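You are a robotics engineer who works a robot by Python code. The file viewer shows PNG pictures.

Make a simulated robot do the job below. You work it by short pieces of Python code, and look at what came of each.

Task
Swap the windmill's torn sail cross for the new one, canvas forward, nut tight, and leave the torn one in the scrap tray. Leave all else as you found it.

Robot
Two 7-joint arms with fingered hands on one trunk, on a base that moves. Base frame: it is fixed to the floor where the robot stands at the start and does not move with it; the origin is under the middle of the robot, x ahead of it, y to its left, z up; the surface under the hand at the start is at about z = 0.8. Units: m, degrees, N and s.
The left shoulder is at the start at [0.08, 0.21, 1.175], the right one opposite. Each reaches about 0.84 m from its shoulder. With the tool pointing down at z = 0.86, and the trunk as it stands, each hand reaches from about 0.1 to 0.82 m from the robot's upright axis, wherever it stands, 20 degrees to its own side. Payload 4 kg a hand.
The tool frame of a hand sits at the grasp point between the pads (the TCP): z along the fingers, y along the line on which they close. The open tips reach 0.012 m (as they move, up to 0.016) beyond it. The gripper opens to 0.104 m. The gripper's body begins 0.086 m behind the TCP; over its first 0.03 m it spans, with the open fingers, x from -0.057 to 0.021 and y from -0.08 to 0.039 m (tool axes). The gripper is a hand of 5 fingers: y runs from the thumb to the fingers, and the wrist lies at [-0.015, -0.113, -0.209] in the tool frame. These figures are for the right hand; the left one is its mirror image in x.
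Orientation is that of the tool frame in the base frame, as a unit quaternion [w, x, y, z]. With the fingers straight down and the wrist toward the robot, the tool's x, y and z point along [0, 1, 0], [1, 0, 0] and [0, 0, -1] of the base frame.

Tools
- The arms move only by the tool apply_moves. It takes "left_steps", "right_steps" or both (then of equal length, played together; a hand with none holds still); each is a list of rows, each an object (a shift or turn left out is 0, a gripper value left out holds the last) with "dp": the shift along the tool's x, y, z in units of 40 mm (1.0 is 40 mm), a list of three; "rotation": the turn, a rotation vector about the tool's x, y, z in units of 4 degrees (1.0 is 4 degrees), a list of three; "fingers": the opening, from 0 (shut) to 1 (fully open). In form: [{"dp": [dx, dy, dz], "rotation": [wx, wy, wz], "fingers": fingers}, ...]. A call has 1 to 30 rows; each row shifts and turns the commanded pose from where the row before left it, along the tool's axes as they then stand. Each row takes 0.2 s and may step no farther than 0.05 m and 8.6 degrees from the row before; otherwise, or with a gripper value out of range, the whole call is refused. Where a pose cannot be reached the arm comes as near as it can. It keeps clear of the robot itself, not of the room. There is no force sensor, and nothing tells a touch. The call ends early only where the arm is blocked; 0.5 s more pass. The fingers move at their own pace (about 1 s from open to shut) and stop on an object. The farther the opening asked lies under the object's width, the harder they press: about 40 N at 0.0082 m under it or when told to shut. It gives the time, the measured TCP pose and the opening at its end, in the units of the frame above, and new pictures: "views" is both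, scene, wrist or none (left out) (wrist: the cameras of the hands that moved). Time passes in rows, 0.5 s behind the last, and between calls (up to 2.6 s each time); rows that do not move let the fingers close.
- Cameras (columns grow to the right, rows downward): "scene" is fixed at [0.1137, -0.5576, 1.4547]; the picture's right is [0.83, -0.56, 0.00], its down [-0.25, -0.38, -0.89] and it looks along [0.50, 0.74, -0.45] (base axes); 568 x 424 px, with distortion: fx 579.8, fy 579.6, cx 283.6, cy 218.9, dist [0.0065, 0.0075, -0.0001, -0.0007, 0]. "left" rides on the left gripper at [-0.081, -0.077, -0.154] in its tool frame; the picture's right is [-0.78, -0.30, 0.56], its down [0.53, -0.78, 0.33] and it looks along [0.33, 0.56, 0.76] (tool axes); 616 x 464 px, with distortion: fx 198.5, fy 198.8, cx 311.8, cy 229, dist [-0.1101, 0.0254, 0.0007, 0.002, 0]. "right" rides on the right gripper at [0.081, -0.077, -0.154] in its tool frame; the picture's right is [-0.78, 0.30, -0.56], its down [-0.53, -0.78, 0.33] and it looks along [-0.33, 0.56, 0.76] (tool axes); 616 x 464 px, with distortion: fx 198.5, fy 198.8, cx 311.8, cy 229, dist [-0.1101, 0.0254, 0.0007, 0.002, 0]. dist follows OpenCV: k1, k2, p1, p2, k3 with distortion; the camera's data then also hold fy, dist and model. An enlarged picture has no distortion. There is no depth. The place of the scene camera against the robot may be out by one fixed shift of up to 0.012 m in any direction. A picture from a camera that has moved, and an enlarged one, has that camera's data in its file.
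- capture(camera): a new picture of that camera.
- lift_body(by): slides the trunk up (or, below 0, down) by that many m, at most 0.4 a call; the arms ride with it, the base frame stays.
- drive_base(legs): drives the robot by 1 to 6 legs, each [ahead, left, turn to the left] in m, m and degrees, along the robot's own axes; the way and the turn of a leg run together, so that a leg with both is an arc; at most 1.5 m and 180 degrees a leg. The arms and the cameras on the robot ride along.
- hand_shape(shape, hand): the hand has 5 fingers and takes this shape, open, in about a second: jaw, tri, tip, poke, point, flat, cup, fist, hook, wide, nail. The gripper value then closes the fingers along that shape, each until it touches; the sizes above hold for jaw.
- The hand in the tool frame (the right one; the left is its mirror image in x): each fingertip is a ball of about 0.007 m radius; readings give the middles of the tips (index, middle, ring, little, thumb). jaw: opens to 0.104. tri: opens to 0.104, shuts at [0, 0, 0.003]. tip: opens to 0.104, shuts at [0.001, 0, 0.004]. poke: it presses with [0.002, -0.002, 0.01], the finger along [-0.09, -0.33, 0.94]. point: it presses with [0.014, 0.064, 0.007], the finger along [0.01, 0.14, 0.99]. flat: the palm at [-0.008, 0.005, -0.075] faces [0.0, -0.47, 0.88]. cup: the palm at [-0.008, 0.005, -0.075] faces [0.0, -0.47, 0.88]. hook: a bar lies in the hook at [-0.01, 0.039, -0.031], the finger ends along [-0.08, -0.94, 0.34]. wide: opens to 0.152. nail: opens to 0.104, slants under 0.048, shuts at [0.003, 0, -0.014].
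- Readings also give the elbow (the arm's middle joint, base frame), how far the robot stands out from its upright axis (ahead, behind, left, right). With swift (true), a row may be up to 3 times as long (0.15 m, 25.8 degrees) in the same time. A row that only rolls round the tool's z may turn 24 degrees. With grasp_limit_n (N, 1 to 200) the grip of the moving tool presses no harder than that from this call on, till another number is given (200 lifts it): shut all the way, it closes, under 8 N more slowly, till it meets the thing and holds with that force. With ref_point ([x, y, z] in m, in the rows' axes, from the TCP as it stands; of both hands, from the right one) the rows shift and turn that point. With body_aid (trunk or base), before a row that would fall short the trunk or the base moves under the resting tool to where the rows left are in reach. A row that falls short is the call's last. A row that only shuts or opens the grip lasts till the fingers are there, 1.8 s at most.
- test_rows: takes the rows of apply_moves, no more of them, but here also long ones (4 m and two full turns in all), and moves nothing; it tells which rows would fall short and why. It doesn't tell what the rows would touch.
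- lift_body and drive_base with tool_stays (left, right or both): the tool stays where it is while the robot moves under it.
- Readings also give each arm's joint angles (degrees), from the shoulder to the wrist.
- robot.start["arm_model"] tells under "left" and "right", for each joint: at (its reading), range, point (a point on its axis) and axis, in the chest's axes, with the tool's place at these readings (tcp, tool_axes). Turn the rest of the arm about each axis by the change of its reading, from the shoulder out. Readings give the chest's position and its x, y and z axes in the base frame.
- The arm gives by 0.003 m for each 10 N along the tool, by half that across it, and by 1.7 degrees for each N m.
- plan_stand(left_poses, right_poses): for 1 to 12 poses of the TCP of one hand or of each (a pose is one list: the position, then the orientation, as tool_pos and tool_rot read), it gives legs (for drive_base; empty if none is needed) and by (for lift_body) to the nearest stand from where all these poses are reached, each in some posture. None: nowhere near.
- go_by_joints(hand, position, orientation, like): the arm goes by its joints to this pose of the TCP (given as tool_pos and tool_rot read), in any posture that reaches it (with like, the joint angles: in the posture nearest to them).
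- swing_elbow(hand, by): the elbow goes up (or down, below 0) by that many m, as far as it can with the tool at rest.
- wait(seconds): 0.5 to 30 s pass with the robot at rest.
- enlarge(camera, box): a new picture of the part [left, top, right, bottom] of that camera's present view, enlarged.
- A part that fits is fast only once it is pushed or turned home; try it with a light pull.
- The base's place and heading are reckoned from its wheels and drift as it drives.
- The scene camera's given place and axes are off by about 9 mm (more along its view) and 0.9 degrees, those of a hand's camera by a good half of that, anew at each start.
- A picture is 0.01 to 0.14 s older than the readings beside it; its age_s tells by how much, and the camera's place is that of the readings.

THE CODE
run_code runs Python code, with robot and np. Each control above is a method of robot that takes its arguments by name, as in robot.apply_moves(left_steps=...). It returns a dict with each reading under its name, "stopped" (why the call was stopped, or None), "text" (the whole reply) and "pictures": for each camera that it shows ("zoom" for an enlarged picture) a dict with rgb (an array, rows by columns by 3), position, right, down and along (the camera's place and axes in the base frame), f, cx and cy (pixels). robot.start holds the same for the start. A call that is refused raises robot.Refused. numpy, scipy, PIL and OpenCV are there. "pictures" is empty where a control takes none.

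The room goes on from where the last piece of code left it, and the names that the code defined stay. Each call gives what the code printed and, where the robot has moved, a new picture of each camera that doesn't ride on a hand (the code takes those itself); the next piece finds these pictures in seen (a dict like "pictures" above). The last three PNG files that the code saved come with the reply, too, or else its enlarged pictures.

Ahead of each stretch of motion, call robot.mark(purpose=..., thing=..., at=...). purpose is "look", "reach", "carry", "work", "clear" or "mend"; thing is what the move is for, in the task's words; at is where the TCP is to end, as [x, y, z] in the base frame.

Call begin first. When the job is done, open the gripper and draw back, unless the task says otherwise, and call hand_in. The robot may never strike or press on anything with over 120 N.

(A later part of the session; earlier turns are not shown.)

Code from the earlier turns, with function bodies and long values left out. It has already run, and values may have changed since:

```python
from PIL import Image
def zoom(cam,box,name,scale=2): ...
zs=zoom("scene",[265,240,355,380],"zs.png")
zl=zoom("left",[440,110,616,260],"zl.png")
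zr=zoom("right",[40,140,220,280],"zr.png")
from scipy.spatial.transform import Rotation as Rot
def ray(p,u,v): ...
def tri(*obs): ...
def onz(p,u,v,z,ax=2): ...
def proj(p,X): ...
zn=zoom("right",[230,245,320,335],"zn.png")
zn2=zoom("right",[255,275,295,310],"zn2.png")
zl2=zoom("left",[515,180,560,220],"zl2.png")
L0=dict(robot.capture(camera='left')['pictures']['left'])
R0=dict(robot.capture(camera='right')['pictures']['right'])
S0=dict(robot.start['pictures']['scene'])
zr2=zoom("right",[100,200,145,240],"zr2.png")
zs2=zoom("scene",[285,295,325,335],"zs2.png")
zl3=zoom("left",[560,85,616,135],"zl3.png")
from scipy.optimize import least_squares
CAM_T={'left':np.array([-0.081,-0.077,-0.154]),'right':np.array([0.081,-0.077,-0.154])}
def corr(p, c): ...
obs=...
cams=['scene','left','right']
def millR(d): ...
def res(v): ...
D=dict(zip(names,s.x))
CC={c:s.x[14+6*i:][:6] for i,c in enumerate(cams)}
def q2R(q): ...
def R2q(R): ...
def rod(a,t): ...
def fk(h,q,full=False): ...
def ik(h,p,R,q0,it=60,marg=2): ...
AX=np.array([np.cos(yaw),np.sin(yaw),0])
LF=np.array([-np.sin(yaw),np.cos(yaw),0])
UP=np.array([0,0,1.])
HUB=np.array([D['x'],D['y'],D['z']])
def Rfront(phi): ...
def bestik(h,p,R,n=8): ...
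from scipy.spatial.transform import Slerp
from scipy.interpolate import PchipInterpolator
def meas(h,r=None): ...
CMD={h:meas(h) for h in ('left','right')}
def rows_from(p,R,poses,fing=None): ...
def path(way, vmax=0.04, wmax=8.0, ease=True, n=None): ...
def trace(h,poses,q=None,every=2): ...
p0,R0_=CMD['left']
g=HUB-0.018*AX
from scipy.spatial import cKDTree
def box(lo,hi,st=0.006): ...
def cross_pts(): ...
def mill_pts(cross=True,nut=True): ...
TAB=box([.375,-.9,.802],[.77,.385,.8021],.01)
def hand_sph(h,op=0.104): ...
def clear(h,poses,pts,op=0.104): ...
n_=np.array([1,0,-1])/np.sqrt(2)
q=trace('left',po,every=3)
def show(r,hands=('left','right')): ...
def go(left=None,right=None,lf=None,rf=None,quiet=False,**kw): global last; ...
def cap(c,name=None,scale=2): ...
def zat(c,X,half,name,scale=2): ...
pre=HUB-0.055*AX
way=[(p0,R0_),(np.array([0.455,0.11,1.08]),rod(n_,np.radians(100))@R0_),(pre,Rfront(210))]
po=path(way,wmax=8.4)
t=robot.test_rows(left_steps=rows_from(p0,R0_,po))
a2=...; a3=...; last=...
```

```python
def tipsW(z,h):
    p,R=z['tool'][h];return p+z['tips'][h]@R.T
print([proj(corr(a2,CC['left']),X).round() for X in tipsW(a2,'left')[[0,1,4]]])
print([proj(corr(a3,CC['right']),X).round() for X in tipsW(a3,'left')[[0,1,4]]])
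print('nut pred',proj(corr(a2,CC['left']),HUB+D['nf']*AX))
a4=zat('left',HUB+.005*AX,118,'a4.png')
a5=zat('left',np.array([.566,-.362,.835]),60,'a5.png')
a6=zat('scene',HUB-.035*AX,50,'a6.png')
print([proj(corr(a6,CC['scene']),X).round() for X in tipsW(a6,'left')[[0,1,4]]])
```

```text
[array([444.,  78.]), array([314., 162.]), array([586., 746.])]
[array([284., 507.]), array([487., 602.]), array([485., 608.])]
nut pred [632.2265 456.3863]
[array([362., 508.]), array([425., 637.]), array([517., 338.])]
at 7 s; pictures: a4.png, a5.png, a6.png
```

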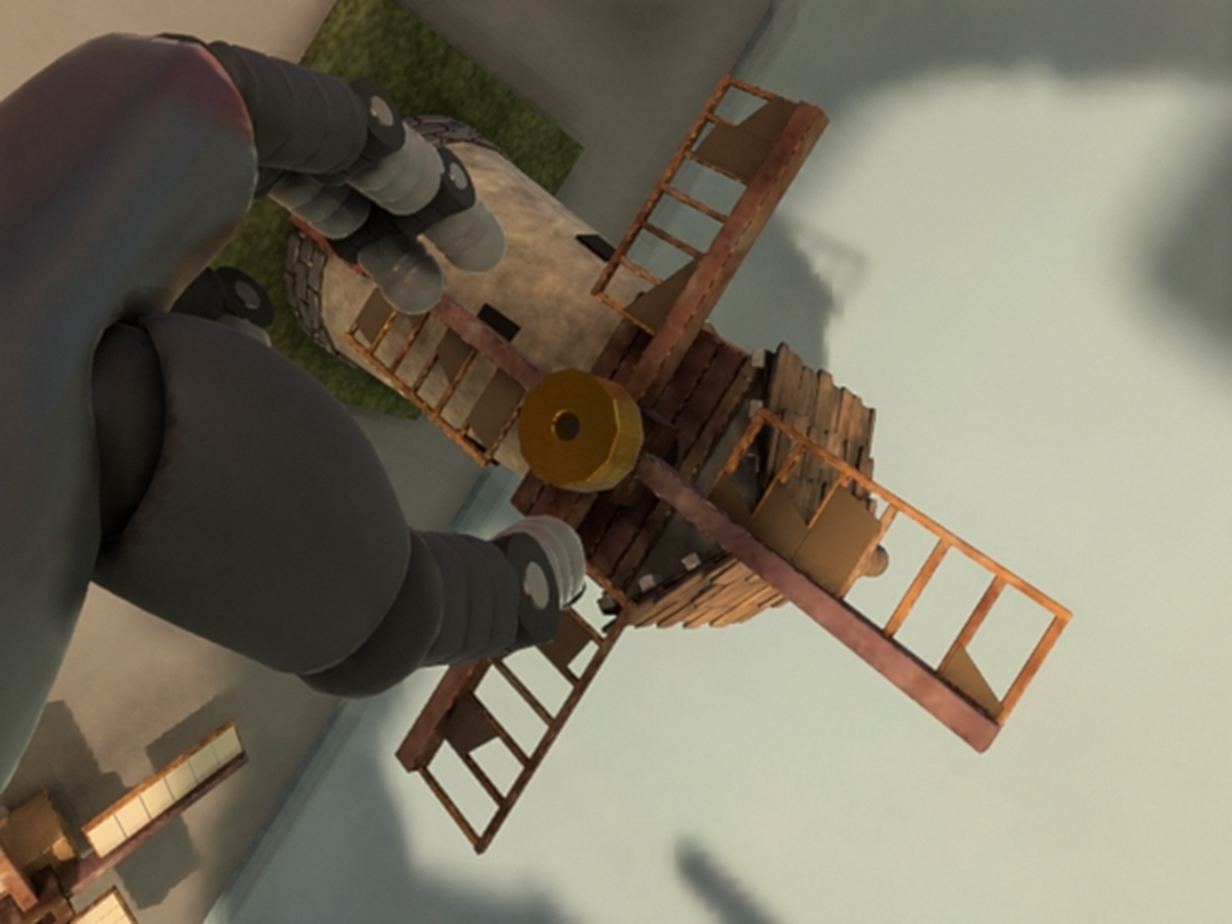

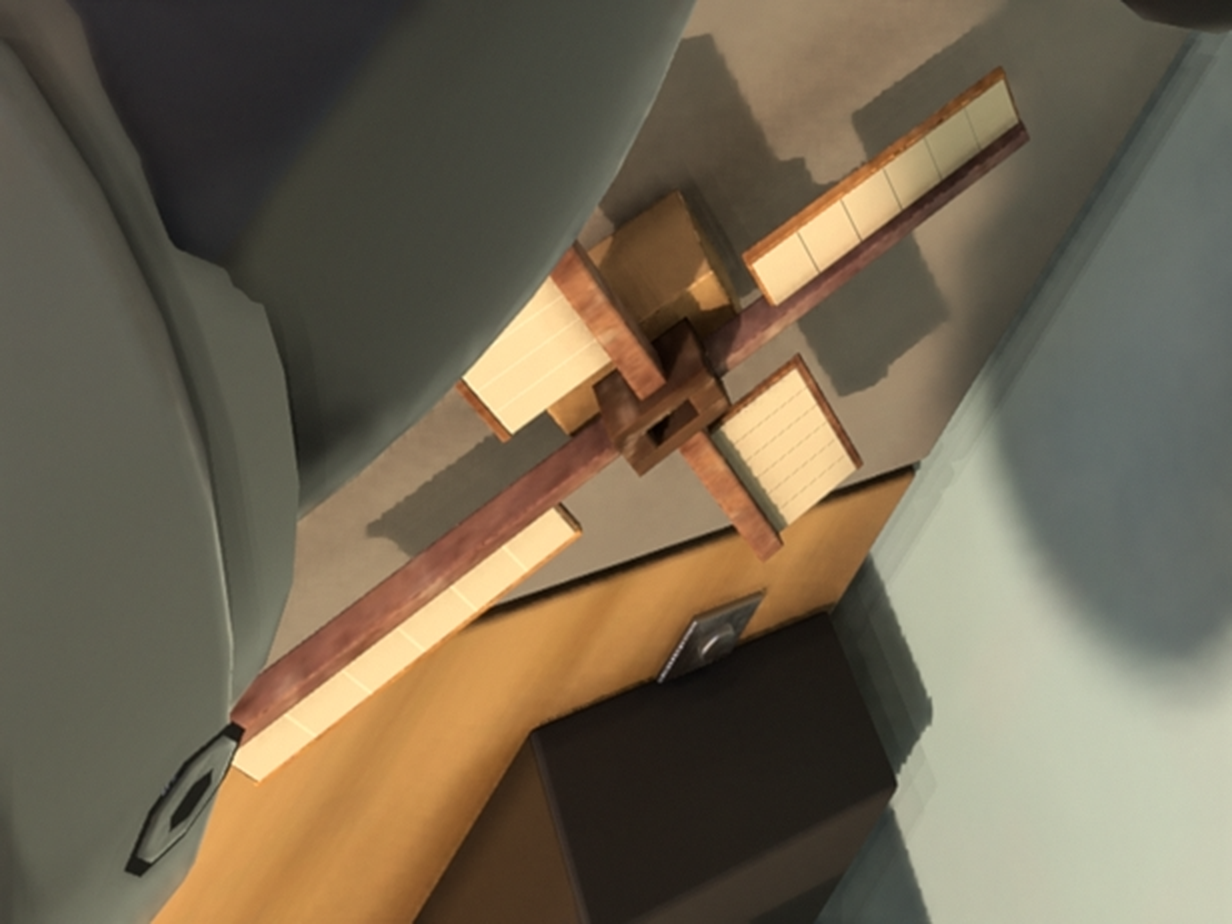

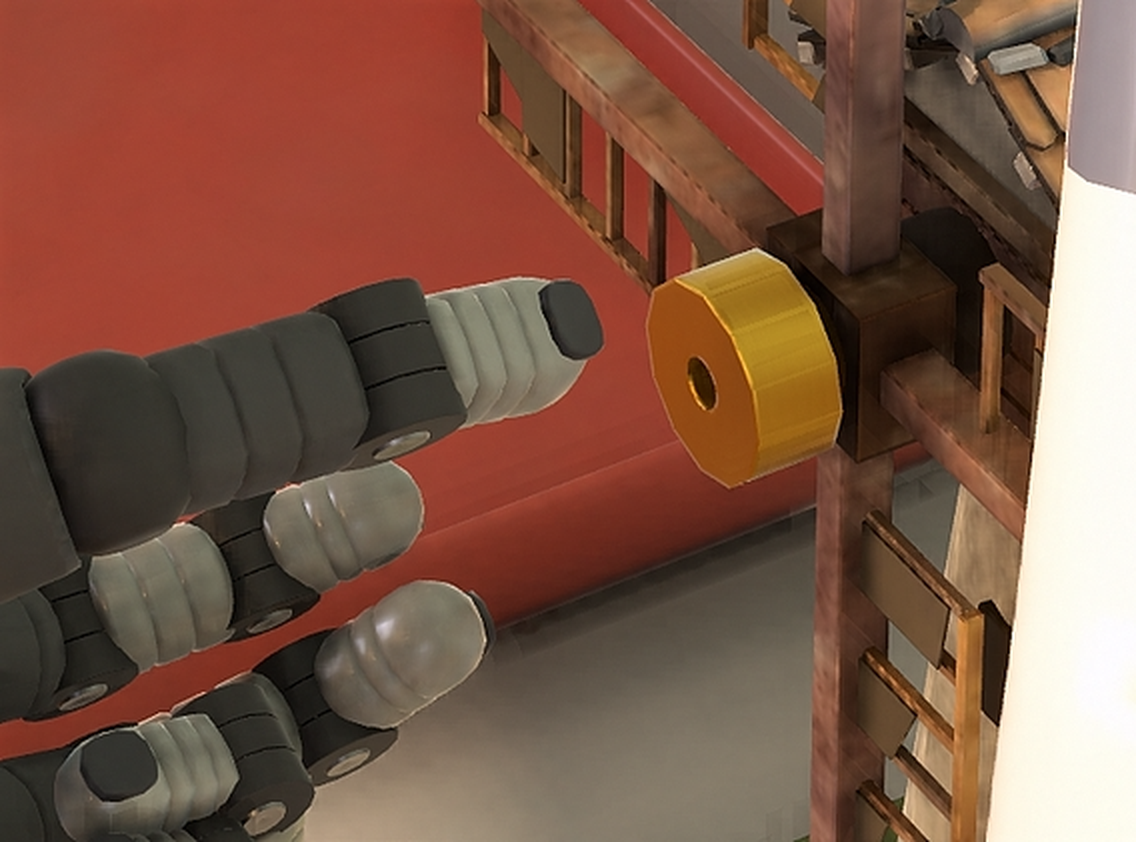

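```python
obs=[o for o in obs if not (o[0] is zl2 and o[3] in('t,-h,h','t,h,h'))]
obs+=[(a2,635,459,'nf,0,0'),(a2,868,467,'0,h,h'),(a2,778,627,'0,-h,h'),(a2,805,521,'sf,w,h'),(a2,778,562,'sf,-w,h'),(a2,1040,425,'la,lw,s0'),(a2,690,186,'la,s0,-lw'),(a2,470,544,'la,-lw,-s0'),(a2,177,274,'la,-lw,-R'),
(a4,1072,615,'la,lw,R'),(a4,981,753,'sf,-w,R'),(a4,727,75,'la,R,-lw'),(a4,813,107,'sf,R,w'),(a4,828,119,'sb,R,w'),(a4,481,853,'la,-R,lw'),(a4,396,754,'sf,-R,-w'),(a4,407,771,'sf,-R,w'),(a4,566,425,'nf,0,0'),
(a3,793,328,'nf,0,0'),(a3,1012,246,'0,-h,h'),(a3,955,186,'sf,-w,h'),(a3,1019,138,'sb,-w,h'),(a3,800,132,'0,h,h'),(a3,1152,444,'sf,-w,-R'),
(a6,702,383,'nf,0,0'),(a6,861,318,'0,-h,h'),(a6,955,283,'t,-h,h'),(a6,858,461,'0,-h,-h'),(a6,767,228,'0,h,h')]
# new cross: same cross frame (a into the table), sail k rotated by k*90 deg about a ; sail 0 points to +x+y
nobs=[(zn2,706,461,0,'0,0,0'),(zn2,774,323,0,'0,-h,h'),(zn2,580,385,0,'0,h,h'),(zn2,831,534,0,'0,-h,-h'),(zn2,638,604,0,'0,h,-h'),(zn2,527,402,0,'t,h,h'),(zn2,582,617,0,'t,h,-h'),
(zn2,358,283,0,'la,lw,s0'),(zn2,836,130,1,'la,lw,s0'),(zn2,983,645,2,'la,lw,s0'),(zn2,503,834,3,'la,lw,s0'),
(zn,464,145,0,'la,lw,R'),(zn,573,118,0,'sf,-w,R'),(zn,917,279,1,'la,lw,R'),(zn,951,376,1,'sf,-w,R'),(zn,310,727,3,'la,lw,R'),(zn,287,620,3,'sf,w,R'),
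(zl3,663,663,0,'la,lw,R'),(zl3,741,397,0,'sf,-w,R'),
(a5,673,422,0,'0,0,0'),(a5,1002,68,0,'la,lw,R'),(a5,1029,137,0,'sf,-w,R'),(a5,743,256,0,'la,lw,s0'),(a5,863,464,1,'la,lw,R'),(a5,800,354,1,'la,lw,s0'),(a5,765,561,1,'sf,-w,R'),(a5,258,782,2,'la,lw,R'),(a5,582,531,2,'la,lw,s0'),(a5,640,476,0,'0,-h,-h'),(a5,730,406,0,'0,-h,h')]
fobs=[(a2,450,85,0),(a2,322,168,1),(a3,335,495,0),(a6,372,515,0),(a6,432,636,1)]
ties=[[(zs,358,787),(zl,252,868),(zr,420,598)],[(zl,778,656),(zr,895,849)],[(L0,712,714),(S0,134,294)],[(zs,478,38),(L0,635,468),(R0,100,130)],[(a4,583,148),(zl,18,567)],[(a4,415,418),(zr,1173,541)]]
names=['x','y','z','yaw','roll','h','t','w','sf','sb','R','nf','lw','la','s0','nx','ny','nz','nyaw']
D.update(s0=.027,nx=.566,ny=-.362,nz=.841,nyaw=.75)
def newR(d):
    u=np.array([np.cos(d['nyaw']),np.sin(d['nyaw']),0]);a=np.array([0,0,-1.]);return np.column_stack([a,np.cross(u,a),u])
EX=np.array([1.,0,0]);NN=len(names)
def res(v):
    d=dict(zip(names,v));C={c:v[NN+6*i:][:6] for i,c in enumerate(cams)}
    T=v[NN+18:].reshape(-1,3);r=[];cache={}
    def cp(p):
        if id(p) not in cache: cache[id(p)]=corr(p,C[p['cam']])
        return cache[id(p)]
    def sig(p,X): return np.hypot(2.5,0.0003*p['f']*p['scale']/np.linalg.norm(X-p['position'])) if 'scale' in p else 2.5
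    Rm=millR(d);O=np.array([d['x'],d['y'],d['z']]);Rn=newR(d);On=np.array([d['nx'],d['ny'],d['nz']])
    for p,u,w_,e in obs:
        X=O+Rm@np.array(eval(e,{},d));r+=list((proj(cp(p),X)-[u,w_])/sig(p,HUB))
    for p,u,w_,k,e in nobs:
        X=On+Rn@rod(EX,k*np.pi/2)@np.array(eval(e,{},d));r+=list((proj(cp(p),X)-[u,w_])/sig(p,HUB))
    for p,u,w_,k in fobs: r+=list((proj(cp(p),tipsW(p,'left')[k])-[u,w_])/7)
    for X,t in zip(T,ties):
        for p,u,w_ in t: r+=list((proj(cp(p),X)-[u,w_])/3)
    for c in cams:
        s=(.007,.009) if c=='scene' else (.003,.005)
        r+=list(C[c][:3]/s[0])+list(C[c][3:]/s[1])
    return np.array(r)
v0=np.r_[[D[n] for n in names],np.concatenate([CC[c] for c in cams]),np.concatenate([tri(*t)[0] for t in ties])]
s=least_squares(res,v0,loss='soft_l1',x_scale=0.01)
print({n:round(float(a),4) for n,a in zip(names,s.x)});print(s.x[NN:NN+18].reshape(3,6));print(s.x[NN+18:].reshape(-1,3))
f=s.fun;n1=2*len(obs);n2=n1+2*len(nobs);n3=n2+2*len(fobs)
print(np.hypot(*f[:n1].reshape(-1,2).T).round(1));print(np.hypot(*f[n1:n2].reshape(-1,2).T).round(1));print(f[n2:n3].round(1));print(f[n3:].round(1))
print('sd',np.sqrt(np.diag(np.linalg.inv(s.jac.T@s.jac)))[:NN].round(4))
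```

```text
{'x': 0.5026, 'y': -0.038, 'z': 0.9752, 'yaw': -0.063, 'roll': 0.0033, 'h': 0.0111, 't': 0.0137, 'w': 0.0027, 'sf': 0.0031, 'sb': 0.0107, 'R': 0.0949, 'nf': -0.0162, 'lw': 0.0268, 'la': 0.0075, 's0': 0.0271, 'nx': 0.5623, 'ny': -0.355, 'nz': 0.8382, 'nyaw': 0.7351}
[[ 0.0037 -0.0113 -0.0154 -0.0112 -0.0012 -0.0005]
 [ 0.0015 -0.0037 -0.0017 -0.0026 -0.0037  0.0062]
 [-0.0008  0.0016 -0.0028  0.0025 -0.0123  0.0013]]
[[ 0.5043  0.038   0.8158]
 [ 0.4944 -0.1128  0.8143]
 [ 0.402   0.3855  0.8054]
 [ 0.7696  0.3581  0.8082]
 [ 0.6536  0.027   0.8161]
 [ 0.6448 -0.1217  0.8139]]
[ 0.3  0.9  0.2  0.4  0.7  0.6  0.8  0.7  1.1  0.5  1.7  0.2  0.8  2.4  0.5  1.2  1.6  1.9  1.6  0.5  0.8  0.8  0.3  1.   1.   1.2  3.7  2.   2.6
  0.6  0.6  0.5  1.   0.9  0.1  0.4  0.9  2.   0.6  1.5  1.   0.9  0.2  1.   0.8  1.5  0.8  0.9  0.4 12.3 15.6  1.7  1.3  0.6  1.1  0.2  1.7  0.5
  0.3  0.7  3.   1.   0.4  0.3  0.7  0.1  2.3  2.8  1.7  2.1  1.8  1.4  0.4  0.4  0.5  0.5  0.7]
[0.2 1.2 0.5 0.5 1.4 1.  0.4 0.7 0.3 1.3 0.7 0.3 0.1 0.7 0.5 0.4 1.7 1.2 1.  0.1 0.4 0.6 1.  1.2 0.8 0.5 0.4 1.1 0.5 0.9]
[-0.5 -0.3 -0.5 -0.2 -2.6  0.3  0.5 -0.   0.9  0.9]
[-0.5  0.2 -0.1 -0.8  0.  -0.   0.   0.1  0.  -0.1 -0.1  0.3  0.5  0.1  0.  -0.  -0.   0.1 -0.   0.1 -0.   0.4 -0.2  0.3 -0.   0.  -0.  -0.   0.5
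 -1.6 -2.2 -1.2 -0.1 -0.1  0.5 -1.2 -0.6 -0.5 -0.7  1.2 -0.3  0.5 -0.9  0.5 -2.5  0.3]
sd [0.0007 0.0004 0.0007 0.003  0.0023 0.0001 0.0002 0.0001 0.0001 0.0002 0.0003 0.0002 0.0002 0.0003 0.0002 0.0011 0.0014 0.0015 0.0035]
at 7 s; pictures: none, as the robot has not moved
```

```python
def adopt(s):
    global D,CC,AX,LF,HUB
    D=dict(zip(names,s.x));CC={c:s.x[NN+6*i:][:6] for i,c in enumerate(cams)}
    yaw=D['yaw'];AX=np.array([np.cos(yaw),np.sin(yaw),0]);LF=np.array([-np.sin(yaw),np.cos(yaw),0]);HUB=np.array([D['x'],D['y'],D['z']])
adopt(s)
OFF=np.array([0.0004,0.0007,0.001])   # measured minus commanded
NY=0.001
def nutpose(phi,a):
    R=Rfront(phi);return HUB+a*AX-NY*R[:,1]-OFF,R
A0=-0.0135
go(left=path([CMD['left'],nutpose(210,A0)],vmax=0.012),lf=0.45)
b1=zat('left',HUB-.01*AX,50,'b1.png');b2=zat('right',HUB-.015*AX,30,'b2.png');b3=zat('scene',HUB-.015*AX,35,'b3.png')
p,R=meas('left');print('nut centre in tool',R.T@(HUB-.0102*AX-p))
```

```text
t 8.6 stopped None
left [ 0.4888 -0.0358  0.9761] err mm [0.1 2.5 1. ] deg [-0.3  0.  -0.1] w 0.0465 q [ -19  102 -126   96   56  -94  -77]
   tips [[-8.7, 29.3, 4.1], [10.0, 30.8, 3.3], [24.5, -6.7, -55.5], [36.9, -8.0, -62.1], [0.7, -32.1, 2.9]]
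   base [0.0031, -0.0018, -0.3] chest [0.0029, -0.0003, 1.1744]
nut centre in tool [0.0016 0.0001 0.0037]
at 9 s; pictures: scene, b1.png, b2.png, b3.png
```

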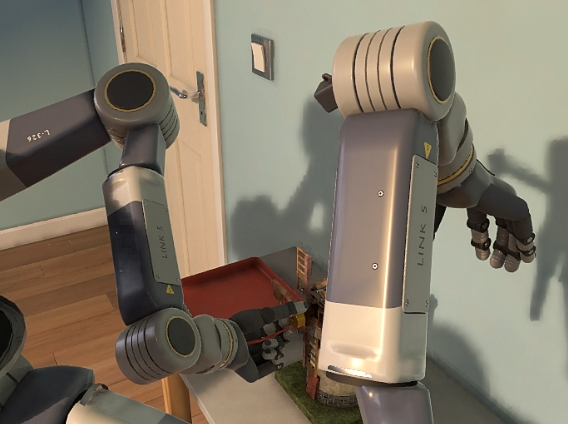

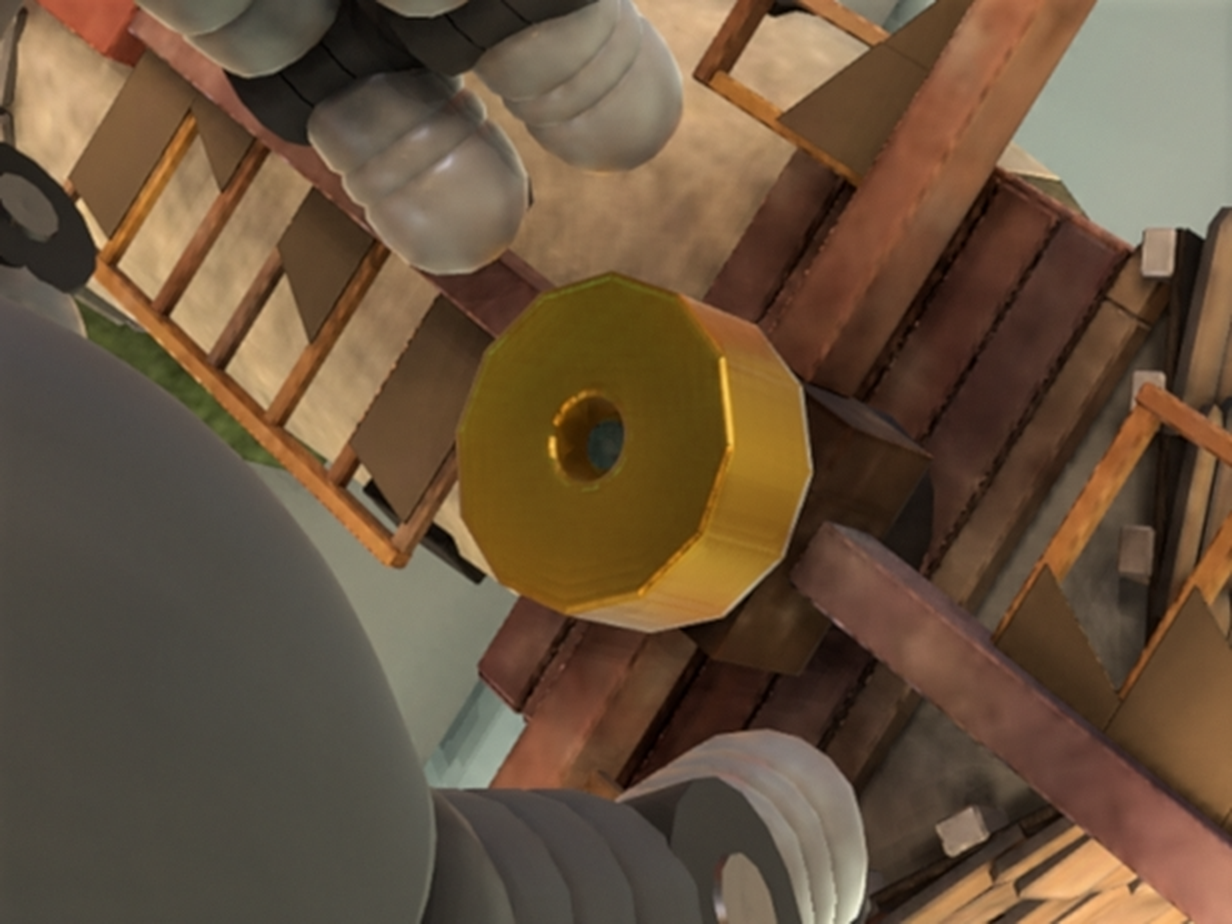

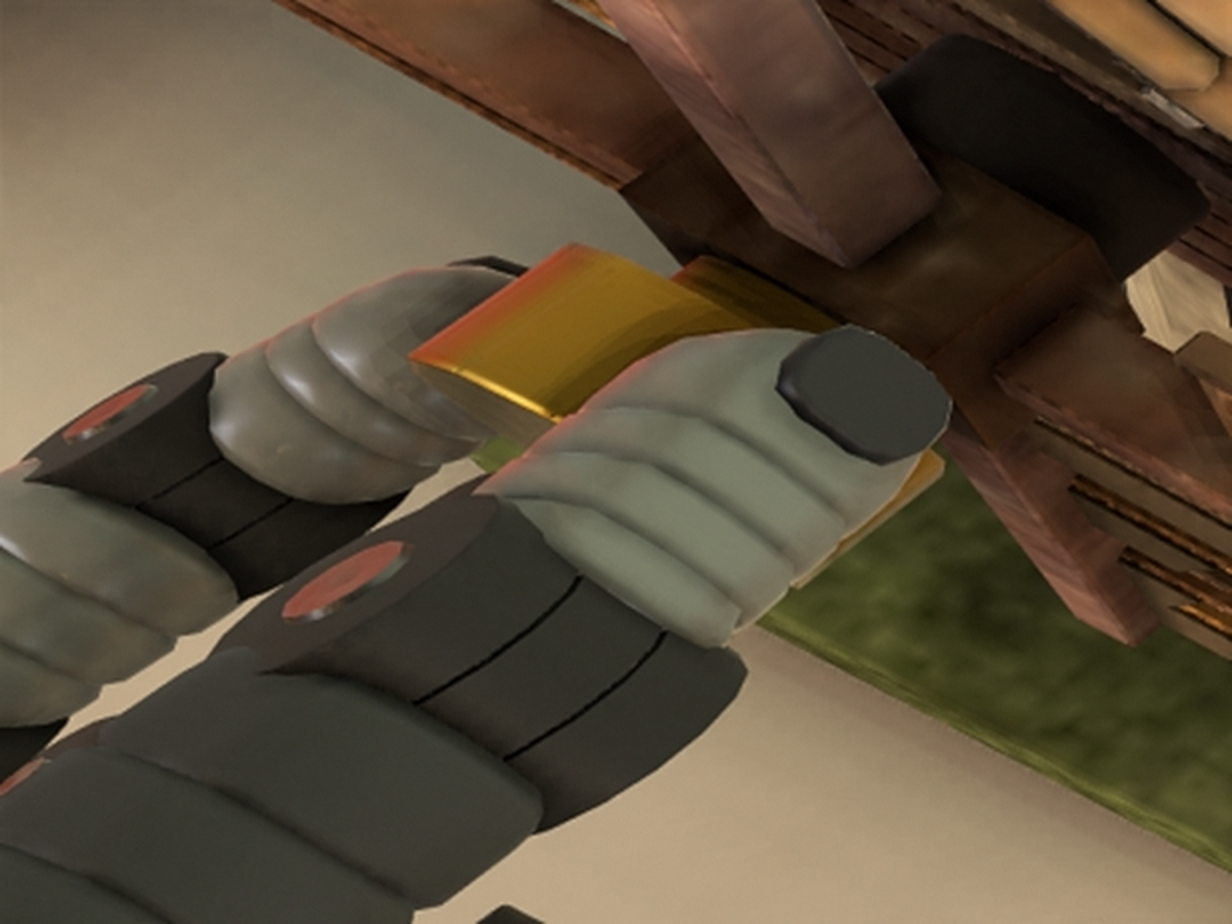

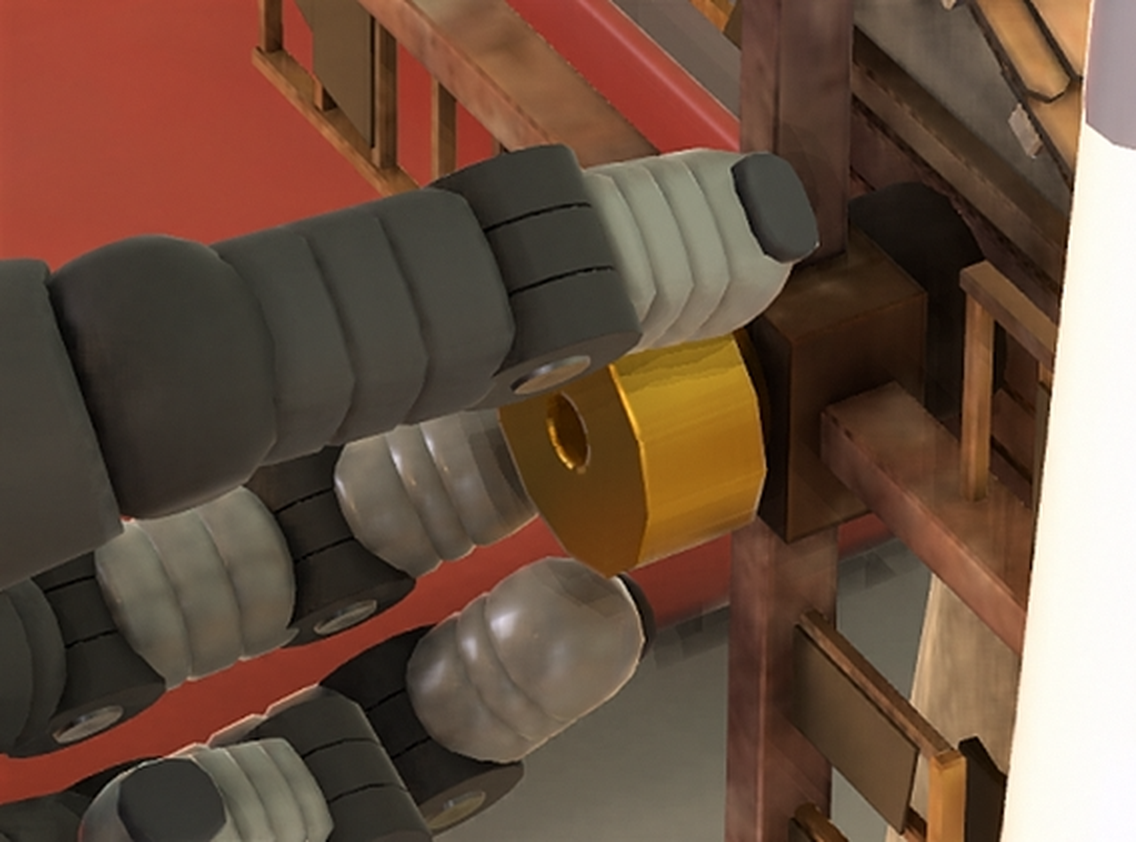

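```python
def cp(p): return corr(p,CC[p['cam']])
def intool(z,h,u,v,ztool):
    p,R=z['tool'][h];o,d=ray(cp(z),u,v);o=R.T@(o-p);d=R.T@d;return o+d*(ztool-o[2])/d[2]
print(proj(cp(b1),HUB+D['nf']*AX),proj(cp(b3),HUB+D['nf']*AX))
p,R=meas('left');zf=(R.T@(HUB+D['nf']*AX-p))[2]
print(zf,intool(b1,'left',588,438,zf))
V=[intool(b1,'left',u,v,zf) for u,v in [(612,273),(683,296),(722,360),(728,447),(701,535),(641,596),(567,612),(502,582),(463,513),(457,433),(487,353),(545,294)]]
V=np.array(V);c=V.mean(0);print(c,np.linalg.norm(V-c,axis=1),np.degrees(np.arctan2(V[:,1]-c[1],V[:,0]-c[0])).round())
print([proj(cp(b1),X).round() for X in tipsW(b1,'left')[[0,1,4]]])
print([proj(cp(b2),X).round() for X in tipsW(b2,'left')[[0,1,4]]])
print([proj(cp(b3),X).round() for X in tipsW(b3,'left')[[0,1,4]]])
print(b1['position'],p+R@CAM_T['left'])
```

```text
[585.1767 442.4404] [567.021  432.3902]
-0.0023064328256944583 [ 0.0012  0.0003 -0.0023]
[ 0.0011  0.0001 -0.0023] [0.0134 0.0136 0.0132 0.0129 0.0133 0.0134 0.0133 0.0133 0.0132 0.0134 0.0133 0.0133] [ 120.  152. -179. -149. -119.  -90.  -60.  -30.    1.   30.   60.   91.]
[array([620., 100.]), array([448., 193.]), array([763., 840.])]
[array([462., 339.]), array([700., 498.]), array([777., 428.])]
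[array([492., 453.]), array([572., 642.]), array([715., 239.])]
[0.3357 0.0055 1.0833] [0.3372 0.0063 1.0831]
at 9 s; pictures: none, as the robot has not moved
```

```python
r=robot.capture(camera='left');print([k for k in r]);
if 'left_tool_pos' in r: show(r,['left'])
robot.mark(purpose='work',thing='nut',at=(HUB+A0*AX).tolist())
OFF=np.array([0.0003,0.0014,0.001])
go(left=[nutpose(210,A0)]*2,lf=[None,0.0],grasp_limit_n=20)
b4=zat('left',HUB-.01*AX,50,'b4.png')
go(left=[nutpose(a,A0) for a in (206,198,190,183,180)])
b5=zat('left',HUB-.01*AX,50,'b5.png');b6=zat('scene',HUB,60,'b6.png')
```

```text
['stopped', 'text', 'taken', 'pictures']
t 10.7 stopped None
left [ 0.4895 -0.0375  0.9763] err mm [0.7 1.5 1.2] deg [-0.3  0.  -0.1] w 0.0205 q [ -19  102 -126   95   56  -94  -78]
   tips [[-8.5, 17.3, 4.4], [9.0, 17.0, 2.6], [25.1, -6.4, -59.8], [35.5, -8.3, -65.4], [0.2, -18.1, 3.2]]
   base [0.0031, -0.0018, -0.3] chest [0.003, -0.0003, 1.1744]
t 12.2 stopped None
left [ 0.489  -0.0369  0.9765] err mm [0.2 1.6 1.3] deg [0.1 0.1 0. ] w 0.0178 q [  -6  103 -121  106   44  -80  -56]
   tips [[-10.6, 13.9, 3.7], [7.5, 16.1, 2.9], [25.7, -3.9, -66.1], [36.7, -4.9, -71.0], [3.2, -17.2, 1.9]]
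   base [0.0031, -0.0018, -0.3] chest [0.0032, -0.0002, 1.1748]
at 12 s; pictures: scene, b4.png, b5.png, b6.png
```

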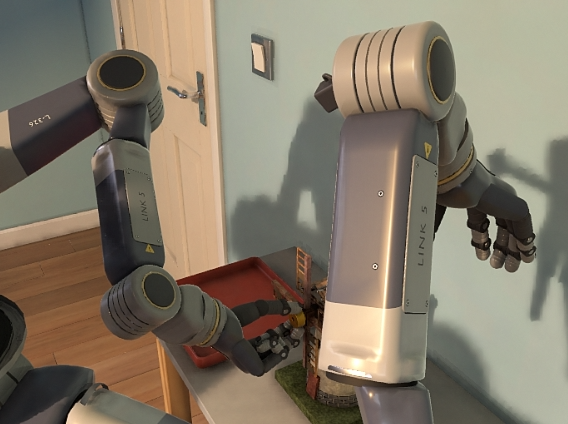

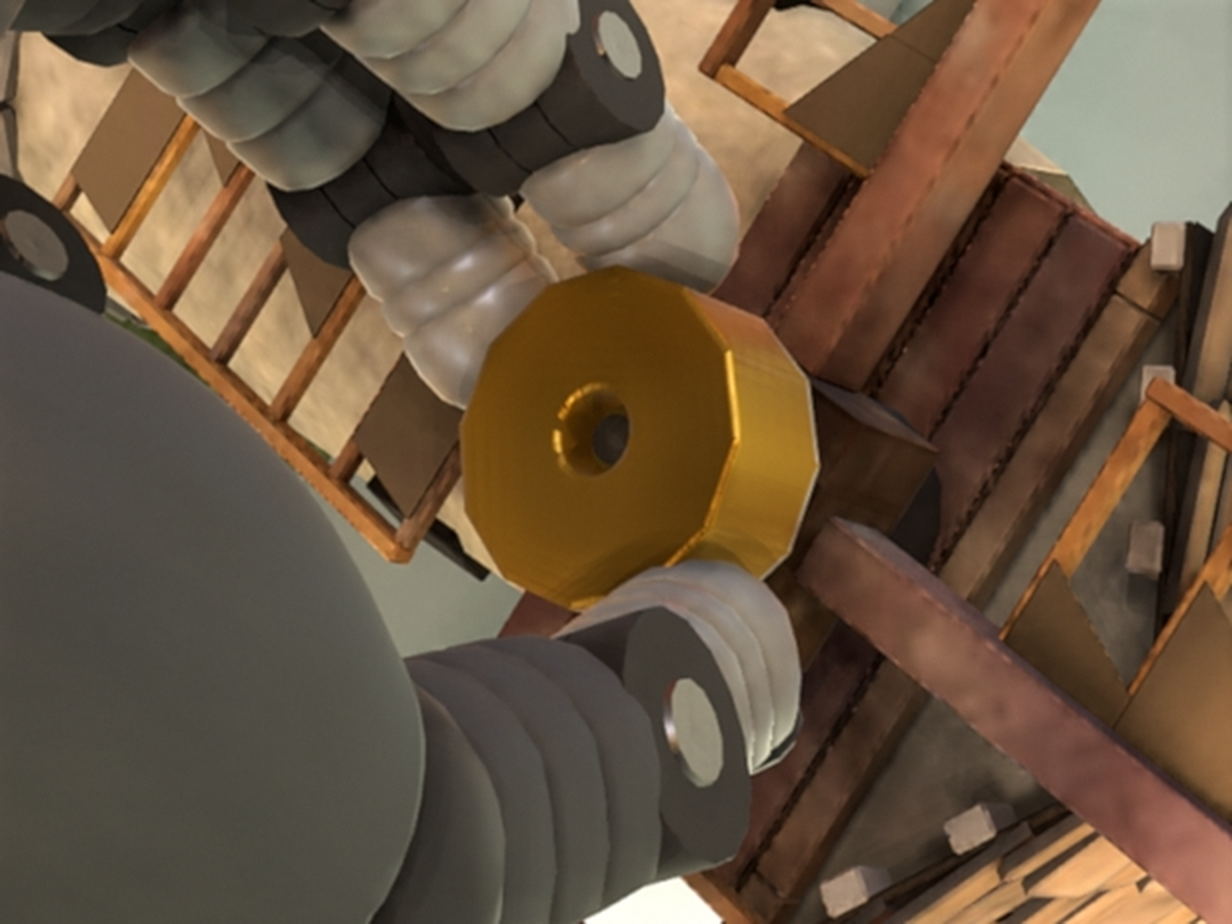

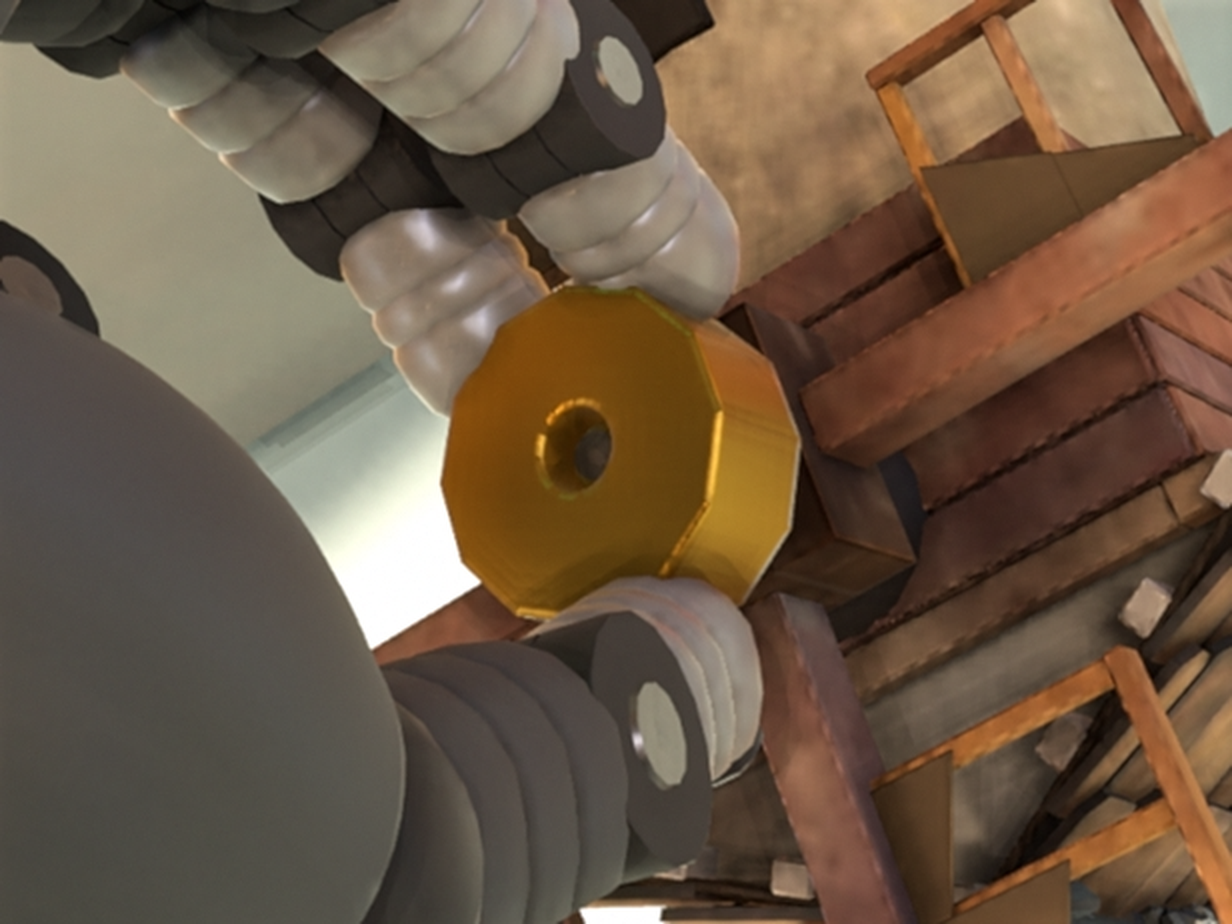

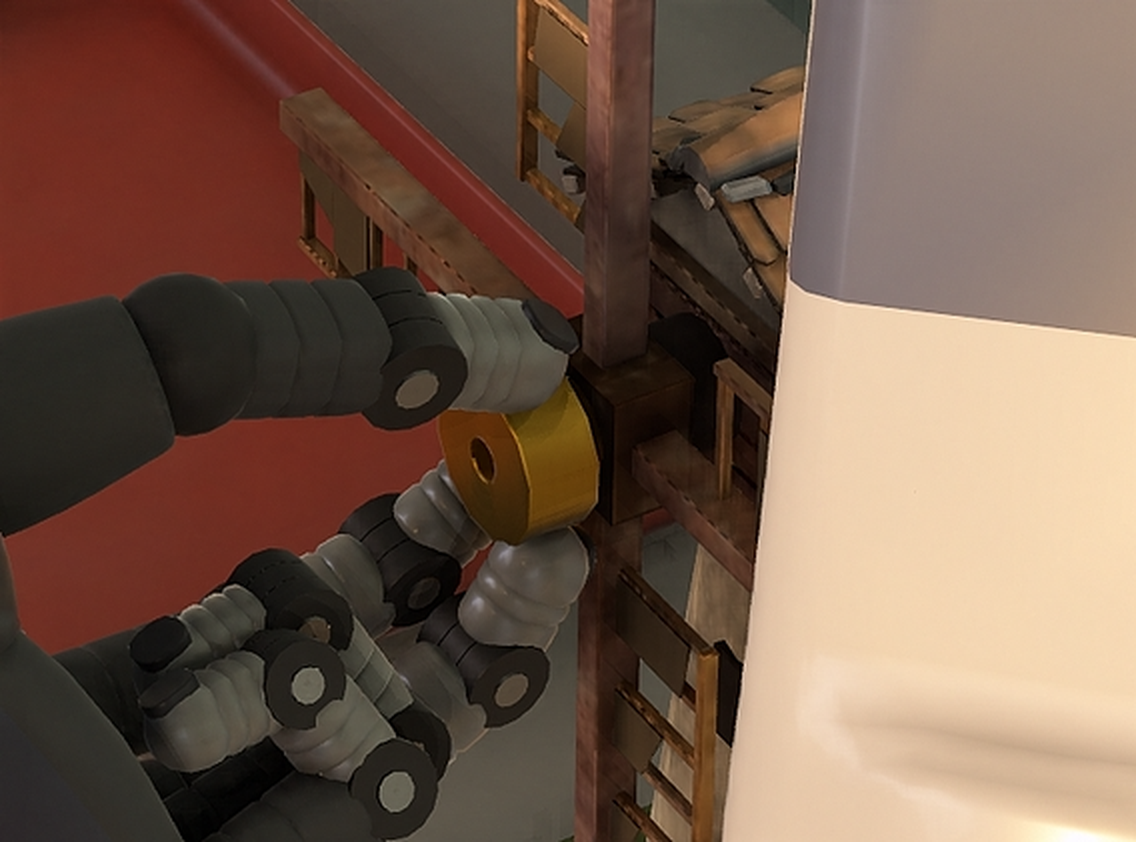

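```python
def onplane(z,u,v,a):
    o,d=ray(cp(z),u,v);X=o+d*((HUB+a*AX-o)@AX)/(d@AX);return np.array([(X-HUB)@LF,(X-HUB)@UP])
def nutang(z,pts,ctr,a):
    c=onplane(z,*ctr,a);V=np.array([onplane(z,u,v,a) for u,v in pts])-c
    an=np.arctan2(V[:,1],V[:,0])   # from left toward up = clockwise seen from the robot
    return (c*1000).round(1),round(np.degrees(np.angle(np.exp(12j*an).mean()))/12,1),(np.linalg.norm(V,axis=1).mean()*1000).round(2)
print(nutang(b1,[(612,273),(683,296),(722,360),(728,447),(701,535),(641,596),(567,612),(502,582),(463,513),(457,433),(487,353),(545,294)],(588,438),D['nf']))
print(nutang(b4,[(615,267),(690,293),(731,353),(737,443),(708,529),(574,609),(468,507),(461,428),(490,348)],(593,429),D['nf']))
print(nutang(b5,[(638,289),(695,331),(720,412),(711,500),(670,573),(521,617),(462,570),(442,485),(455,398),(500,327),(568,288)],(575,449),D['nf']))
print(onplane(b5,915,559,0),onplane(b5,745,304,0),onplane(b4,937,450,0),onplane(b1,931,456,0))
for e,uv in [('sf,R,w',(279,102)),('0,-h,h',(614,405)),('0,-h,-h',(611,524))]: print(proj(cp(b6),HUB+millR(D)@np.array(eval(e,{},D))),uv)
```

```text
(array([0.4, 0. ]), np.float64(0.4), np.float64(13.31))
(array([1.7, 1. ]), np.float64(0.4), np.float64(13.23))
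(array([ 0., -0.]), np.float64(-14.5), np.float64(13.46))
[0.0167 0.0153] [ 0.0111 -0.0112] [0.0142 0.0186] [0.0133 0.0178]
[281.4973  99.4268] (279, 102)
[616.8757 405.9084] (614, 405)
[613.8211 525.9078] (611, 524)
at 12 s; pictures: none, as the robot has not moved
```

```python
def stroke(f0,f1,a0,a1,step=10):
    n=int(np.ceil(abs(f1-f0)/step+1));w=np.ones(n);w[0]=w[-1]=0.5;u=np.cumsum(w)/w.sum()
    return [nutpose(f0+(f1-f0)*x,a0+(a1-a0)*x) for x in u]
po=stroke(180,90,A0,A0-0.0005,step=8.4)
go(left=po)
c1=zat('left',HUB-.01*AX,50,'c1.png');c2=zat('right',HUB-.01*AX,25,'c2.png');c3=zat('scene',HUB-.01*AX,25,'c3.png')
```

```text
t 14.8 stopped None
left [ 0.4888 -0.0368  0.9763] err mm [0.4 0.7 2.1] deg [-0.  -0.1  0. ] w 0.0175 q [  37   62 -118  113  -49  -47   16]
   tips [[-10.6, 13.9, 3.7], [8.8, 14.8, 3.0], [25.7, -3.9, -66.1], [36.7, -4.9, -71.0], [-0.9, -16.5, 2.6]]
   base [0.0031, -0.0018, -0.3] chest [0.0036, -0.0007, 1.1746]
at 15 s; pictures: scene, c1.png, c2.png, c3.png
```

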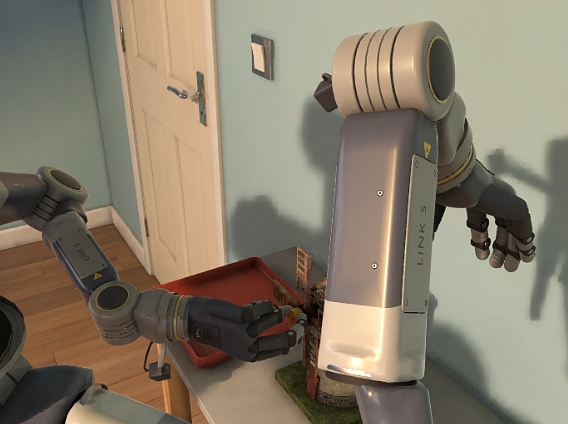

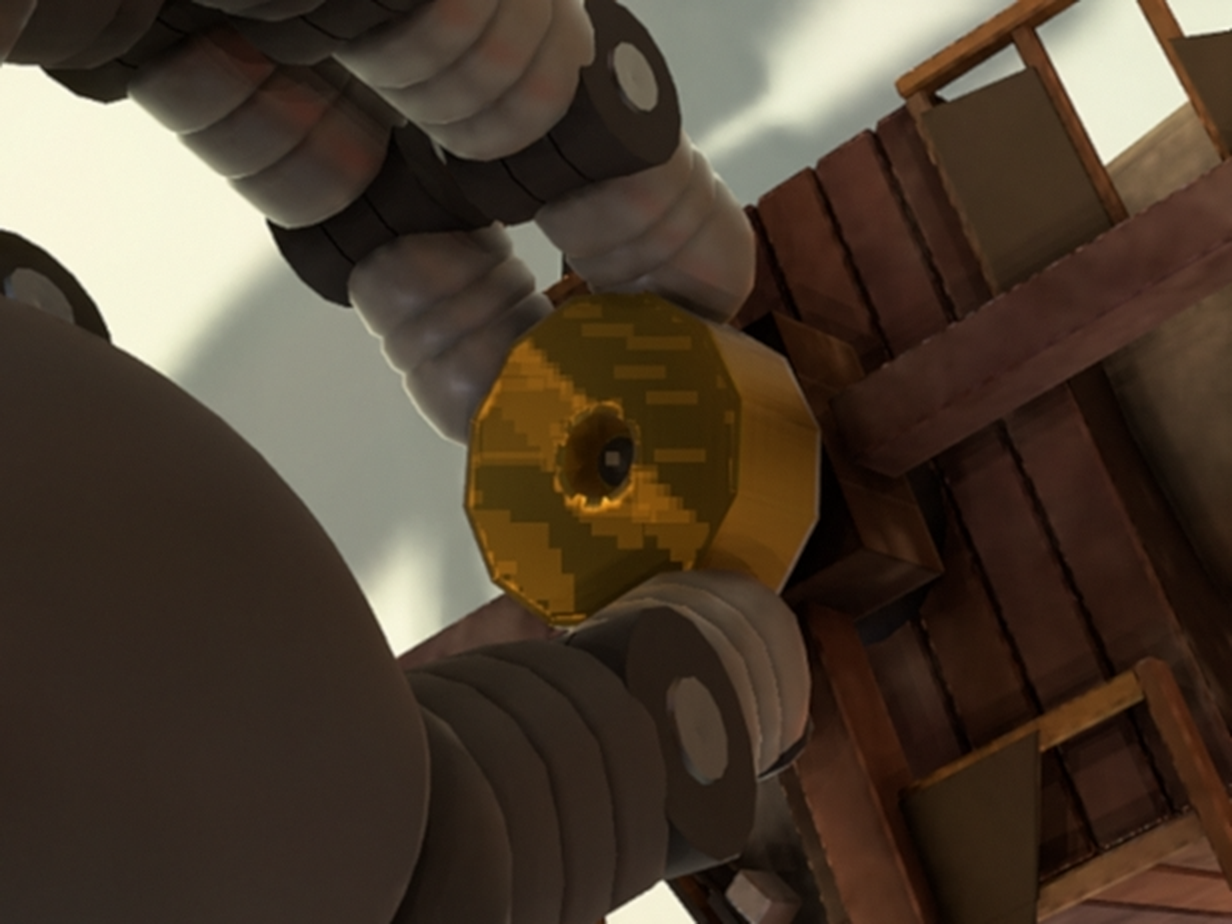

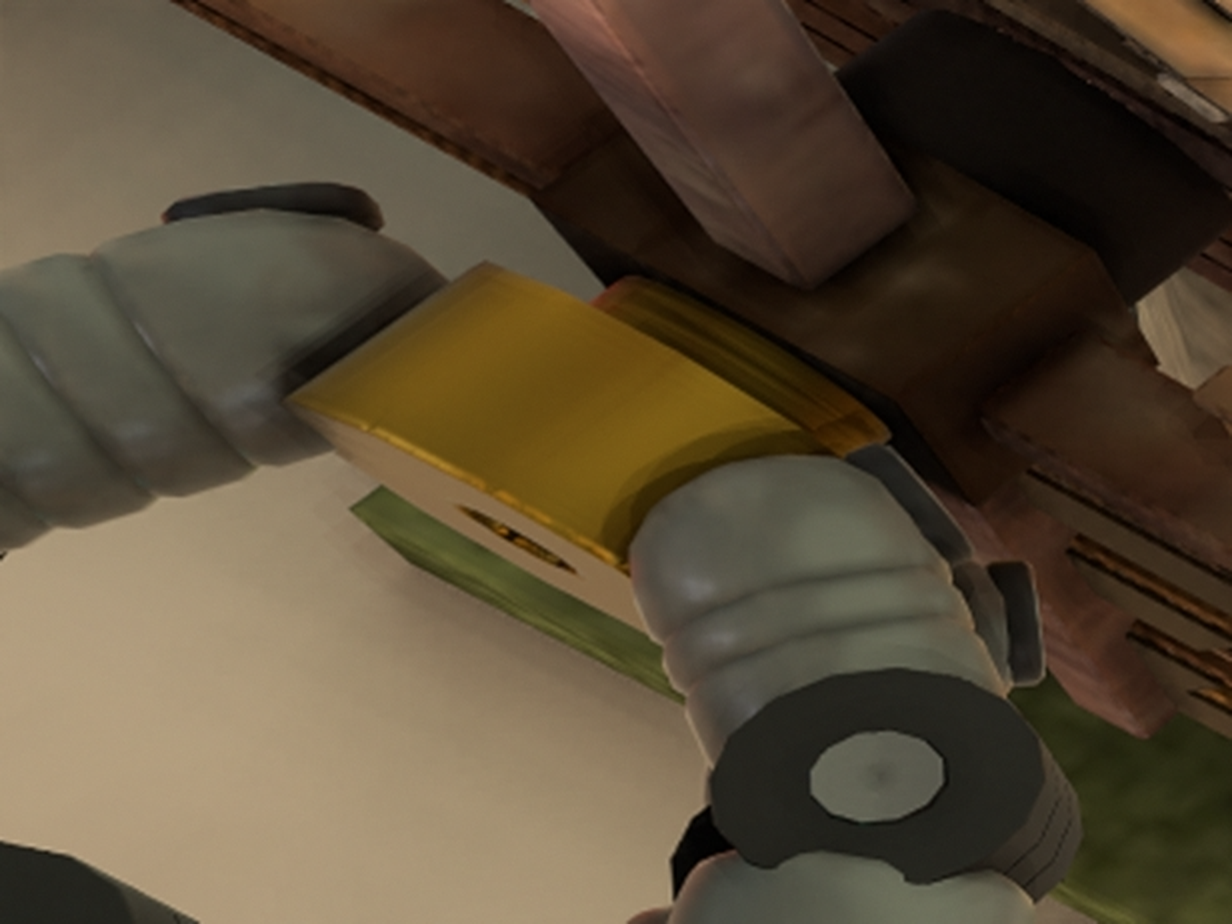

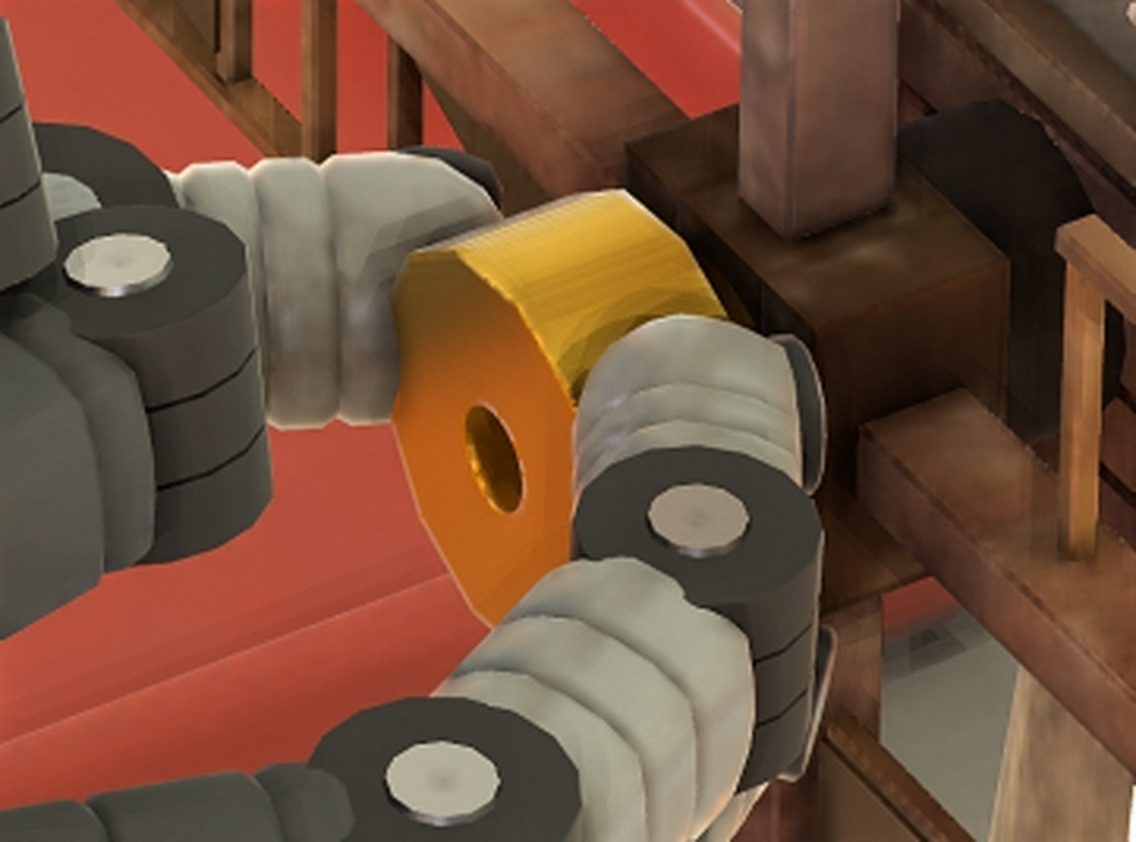

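```python
def mp(e): return HUB+millR(D)@np.array(eval(e,{},D))
def axial(z,uv,refs):
    c=cp(z);off=np.mean([np.array(p)-proj(c,mp(e)) for e,p in refs],axis=0)
    a=np.linspace(-.04,0,801);P=np.array([proj(c,HUB+x*AX) for x in a])+off;d=np.linalg.norm(P-uv,axis=1);i=d.argmin()
    return round(a[i]*1000,2),round(d[i],1),off.round(1)
print('start',axial(zr2,(247,752),[('sf,-w,h',(555,485)),('sb,-w,h',(675,398))]),axial(zs2,(315,508),[('sf,-w,h',(588,303)),('sf,-h,w',(651,478))]))
print('now',axial(c2,(518,540),[('sf,-w,h',(806,291)),('sb,-w,h',(917,208))]),axial(c3,(495,459),[('sf,-w,h',(795,240)),('sf,-h,w',(862,428))]))
print(nutang(c1,[(656,293),(712,330),(740,403),(738,492),(700,570),(552,628),(494,585),(465,510),(471,420),(510,345),(585,295)],(598,457),-.017))
```

```text
start (np.float64(-16.1), np.float64(4.3), array([-0.6,  4.5])) (np.float64(-16.1), np.float64(1.8), array([1.4, 1.2]))
now (np.float64(-16.35), np.float64(3.8), array([-17.4,  -9.3])) (np.float64(-16.4), np.float64(5.3), array([2.3, 4. ]))
(array([ 1.9, -1.3]), np.float64(10.9), np.float64(13.36))
at 15 s; pictures: none, as the robot has not moved
```

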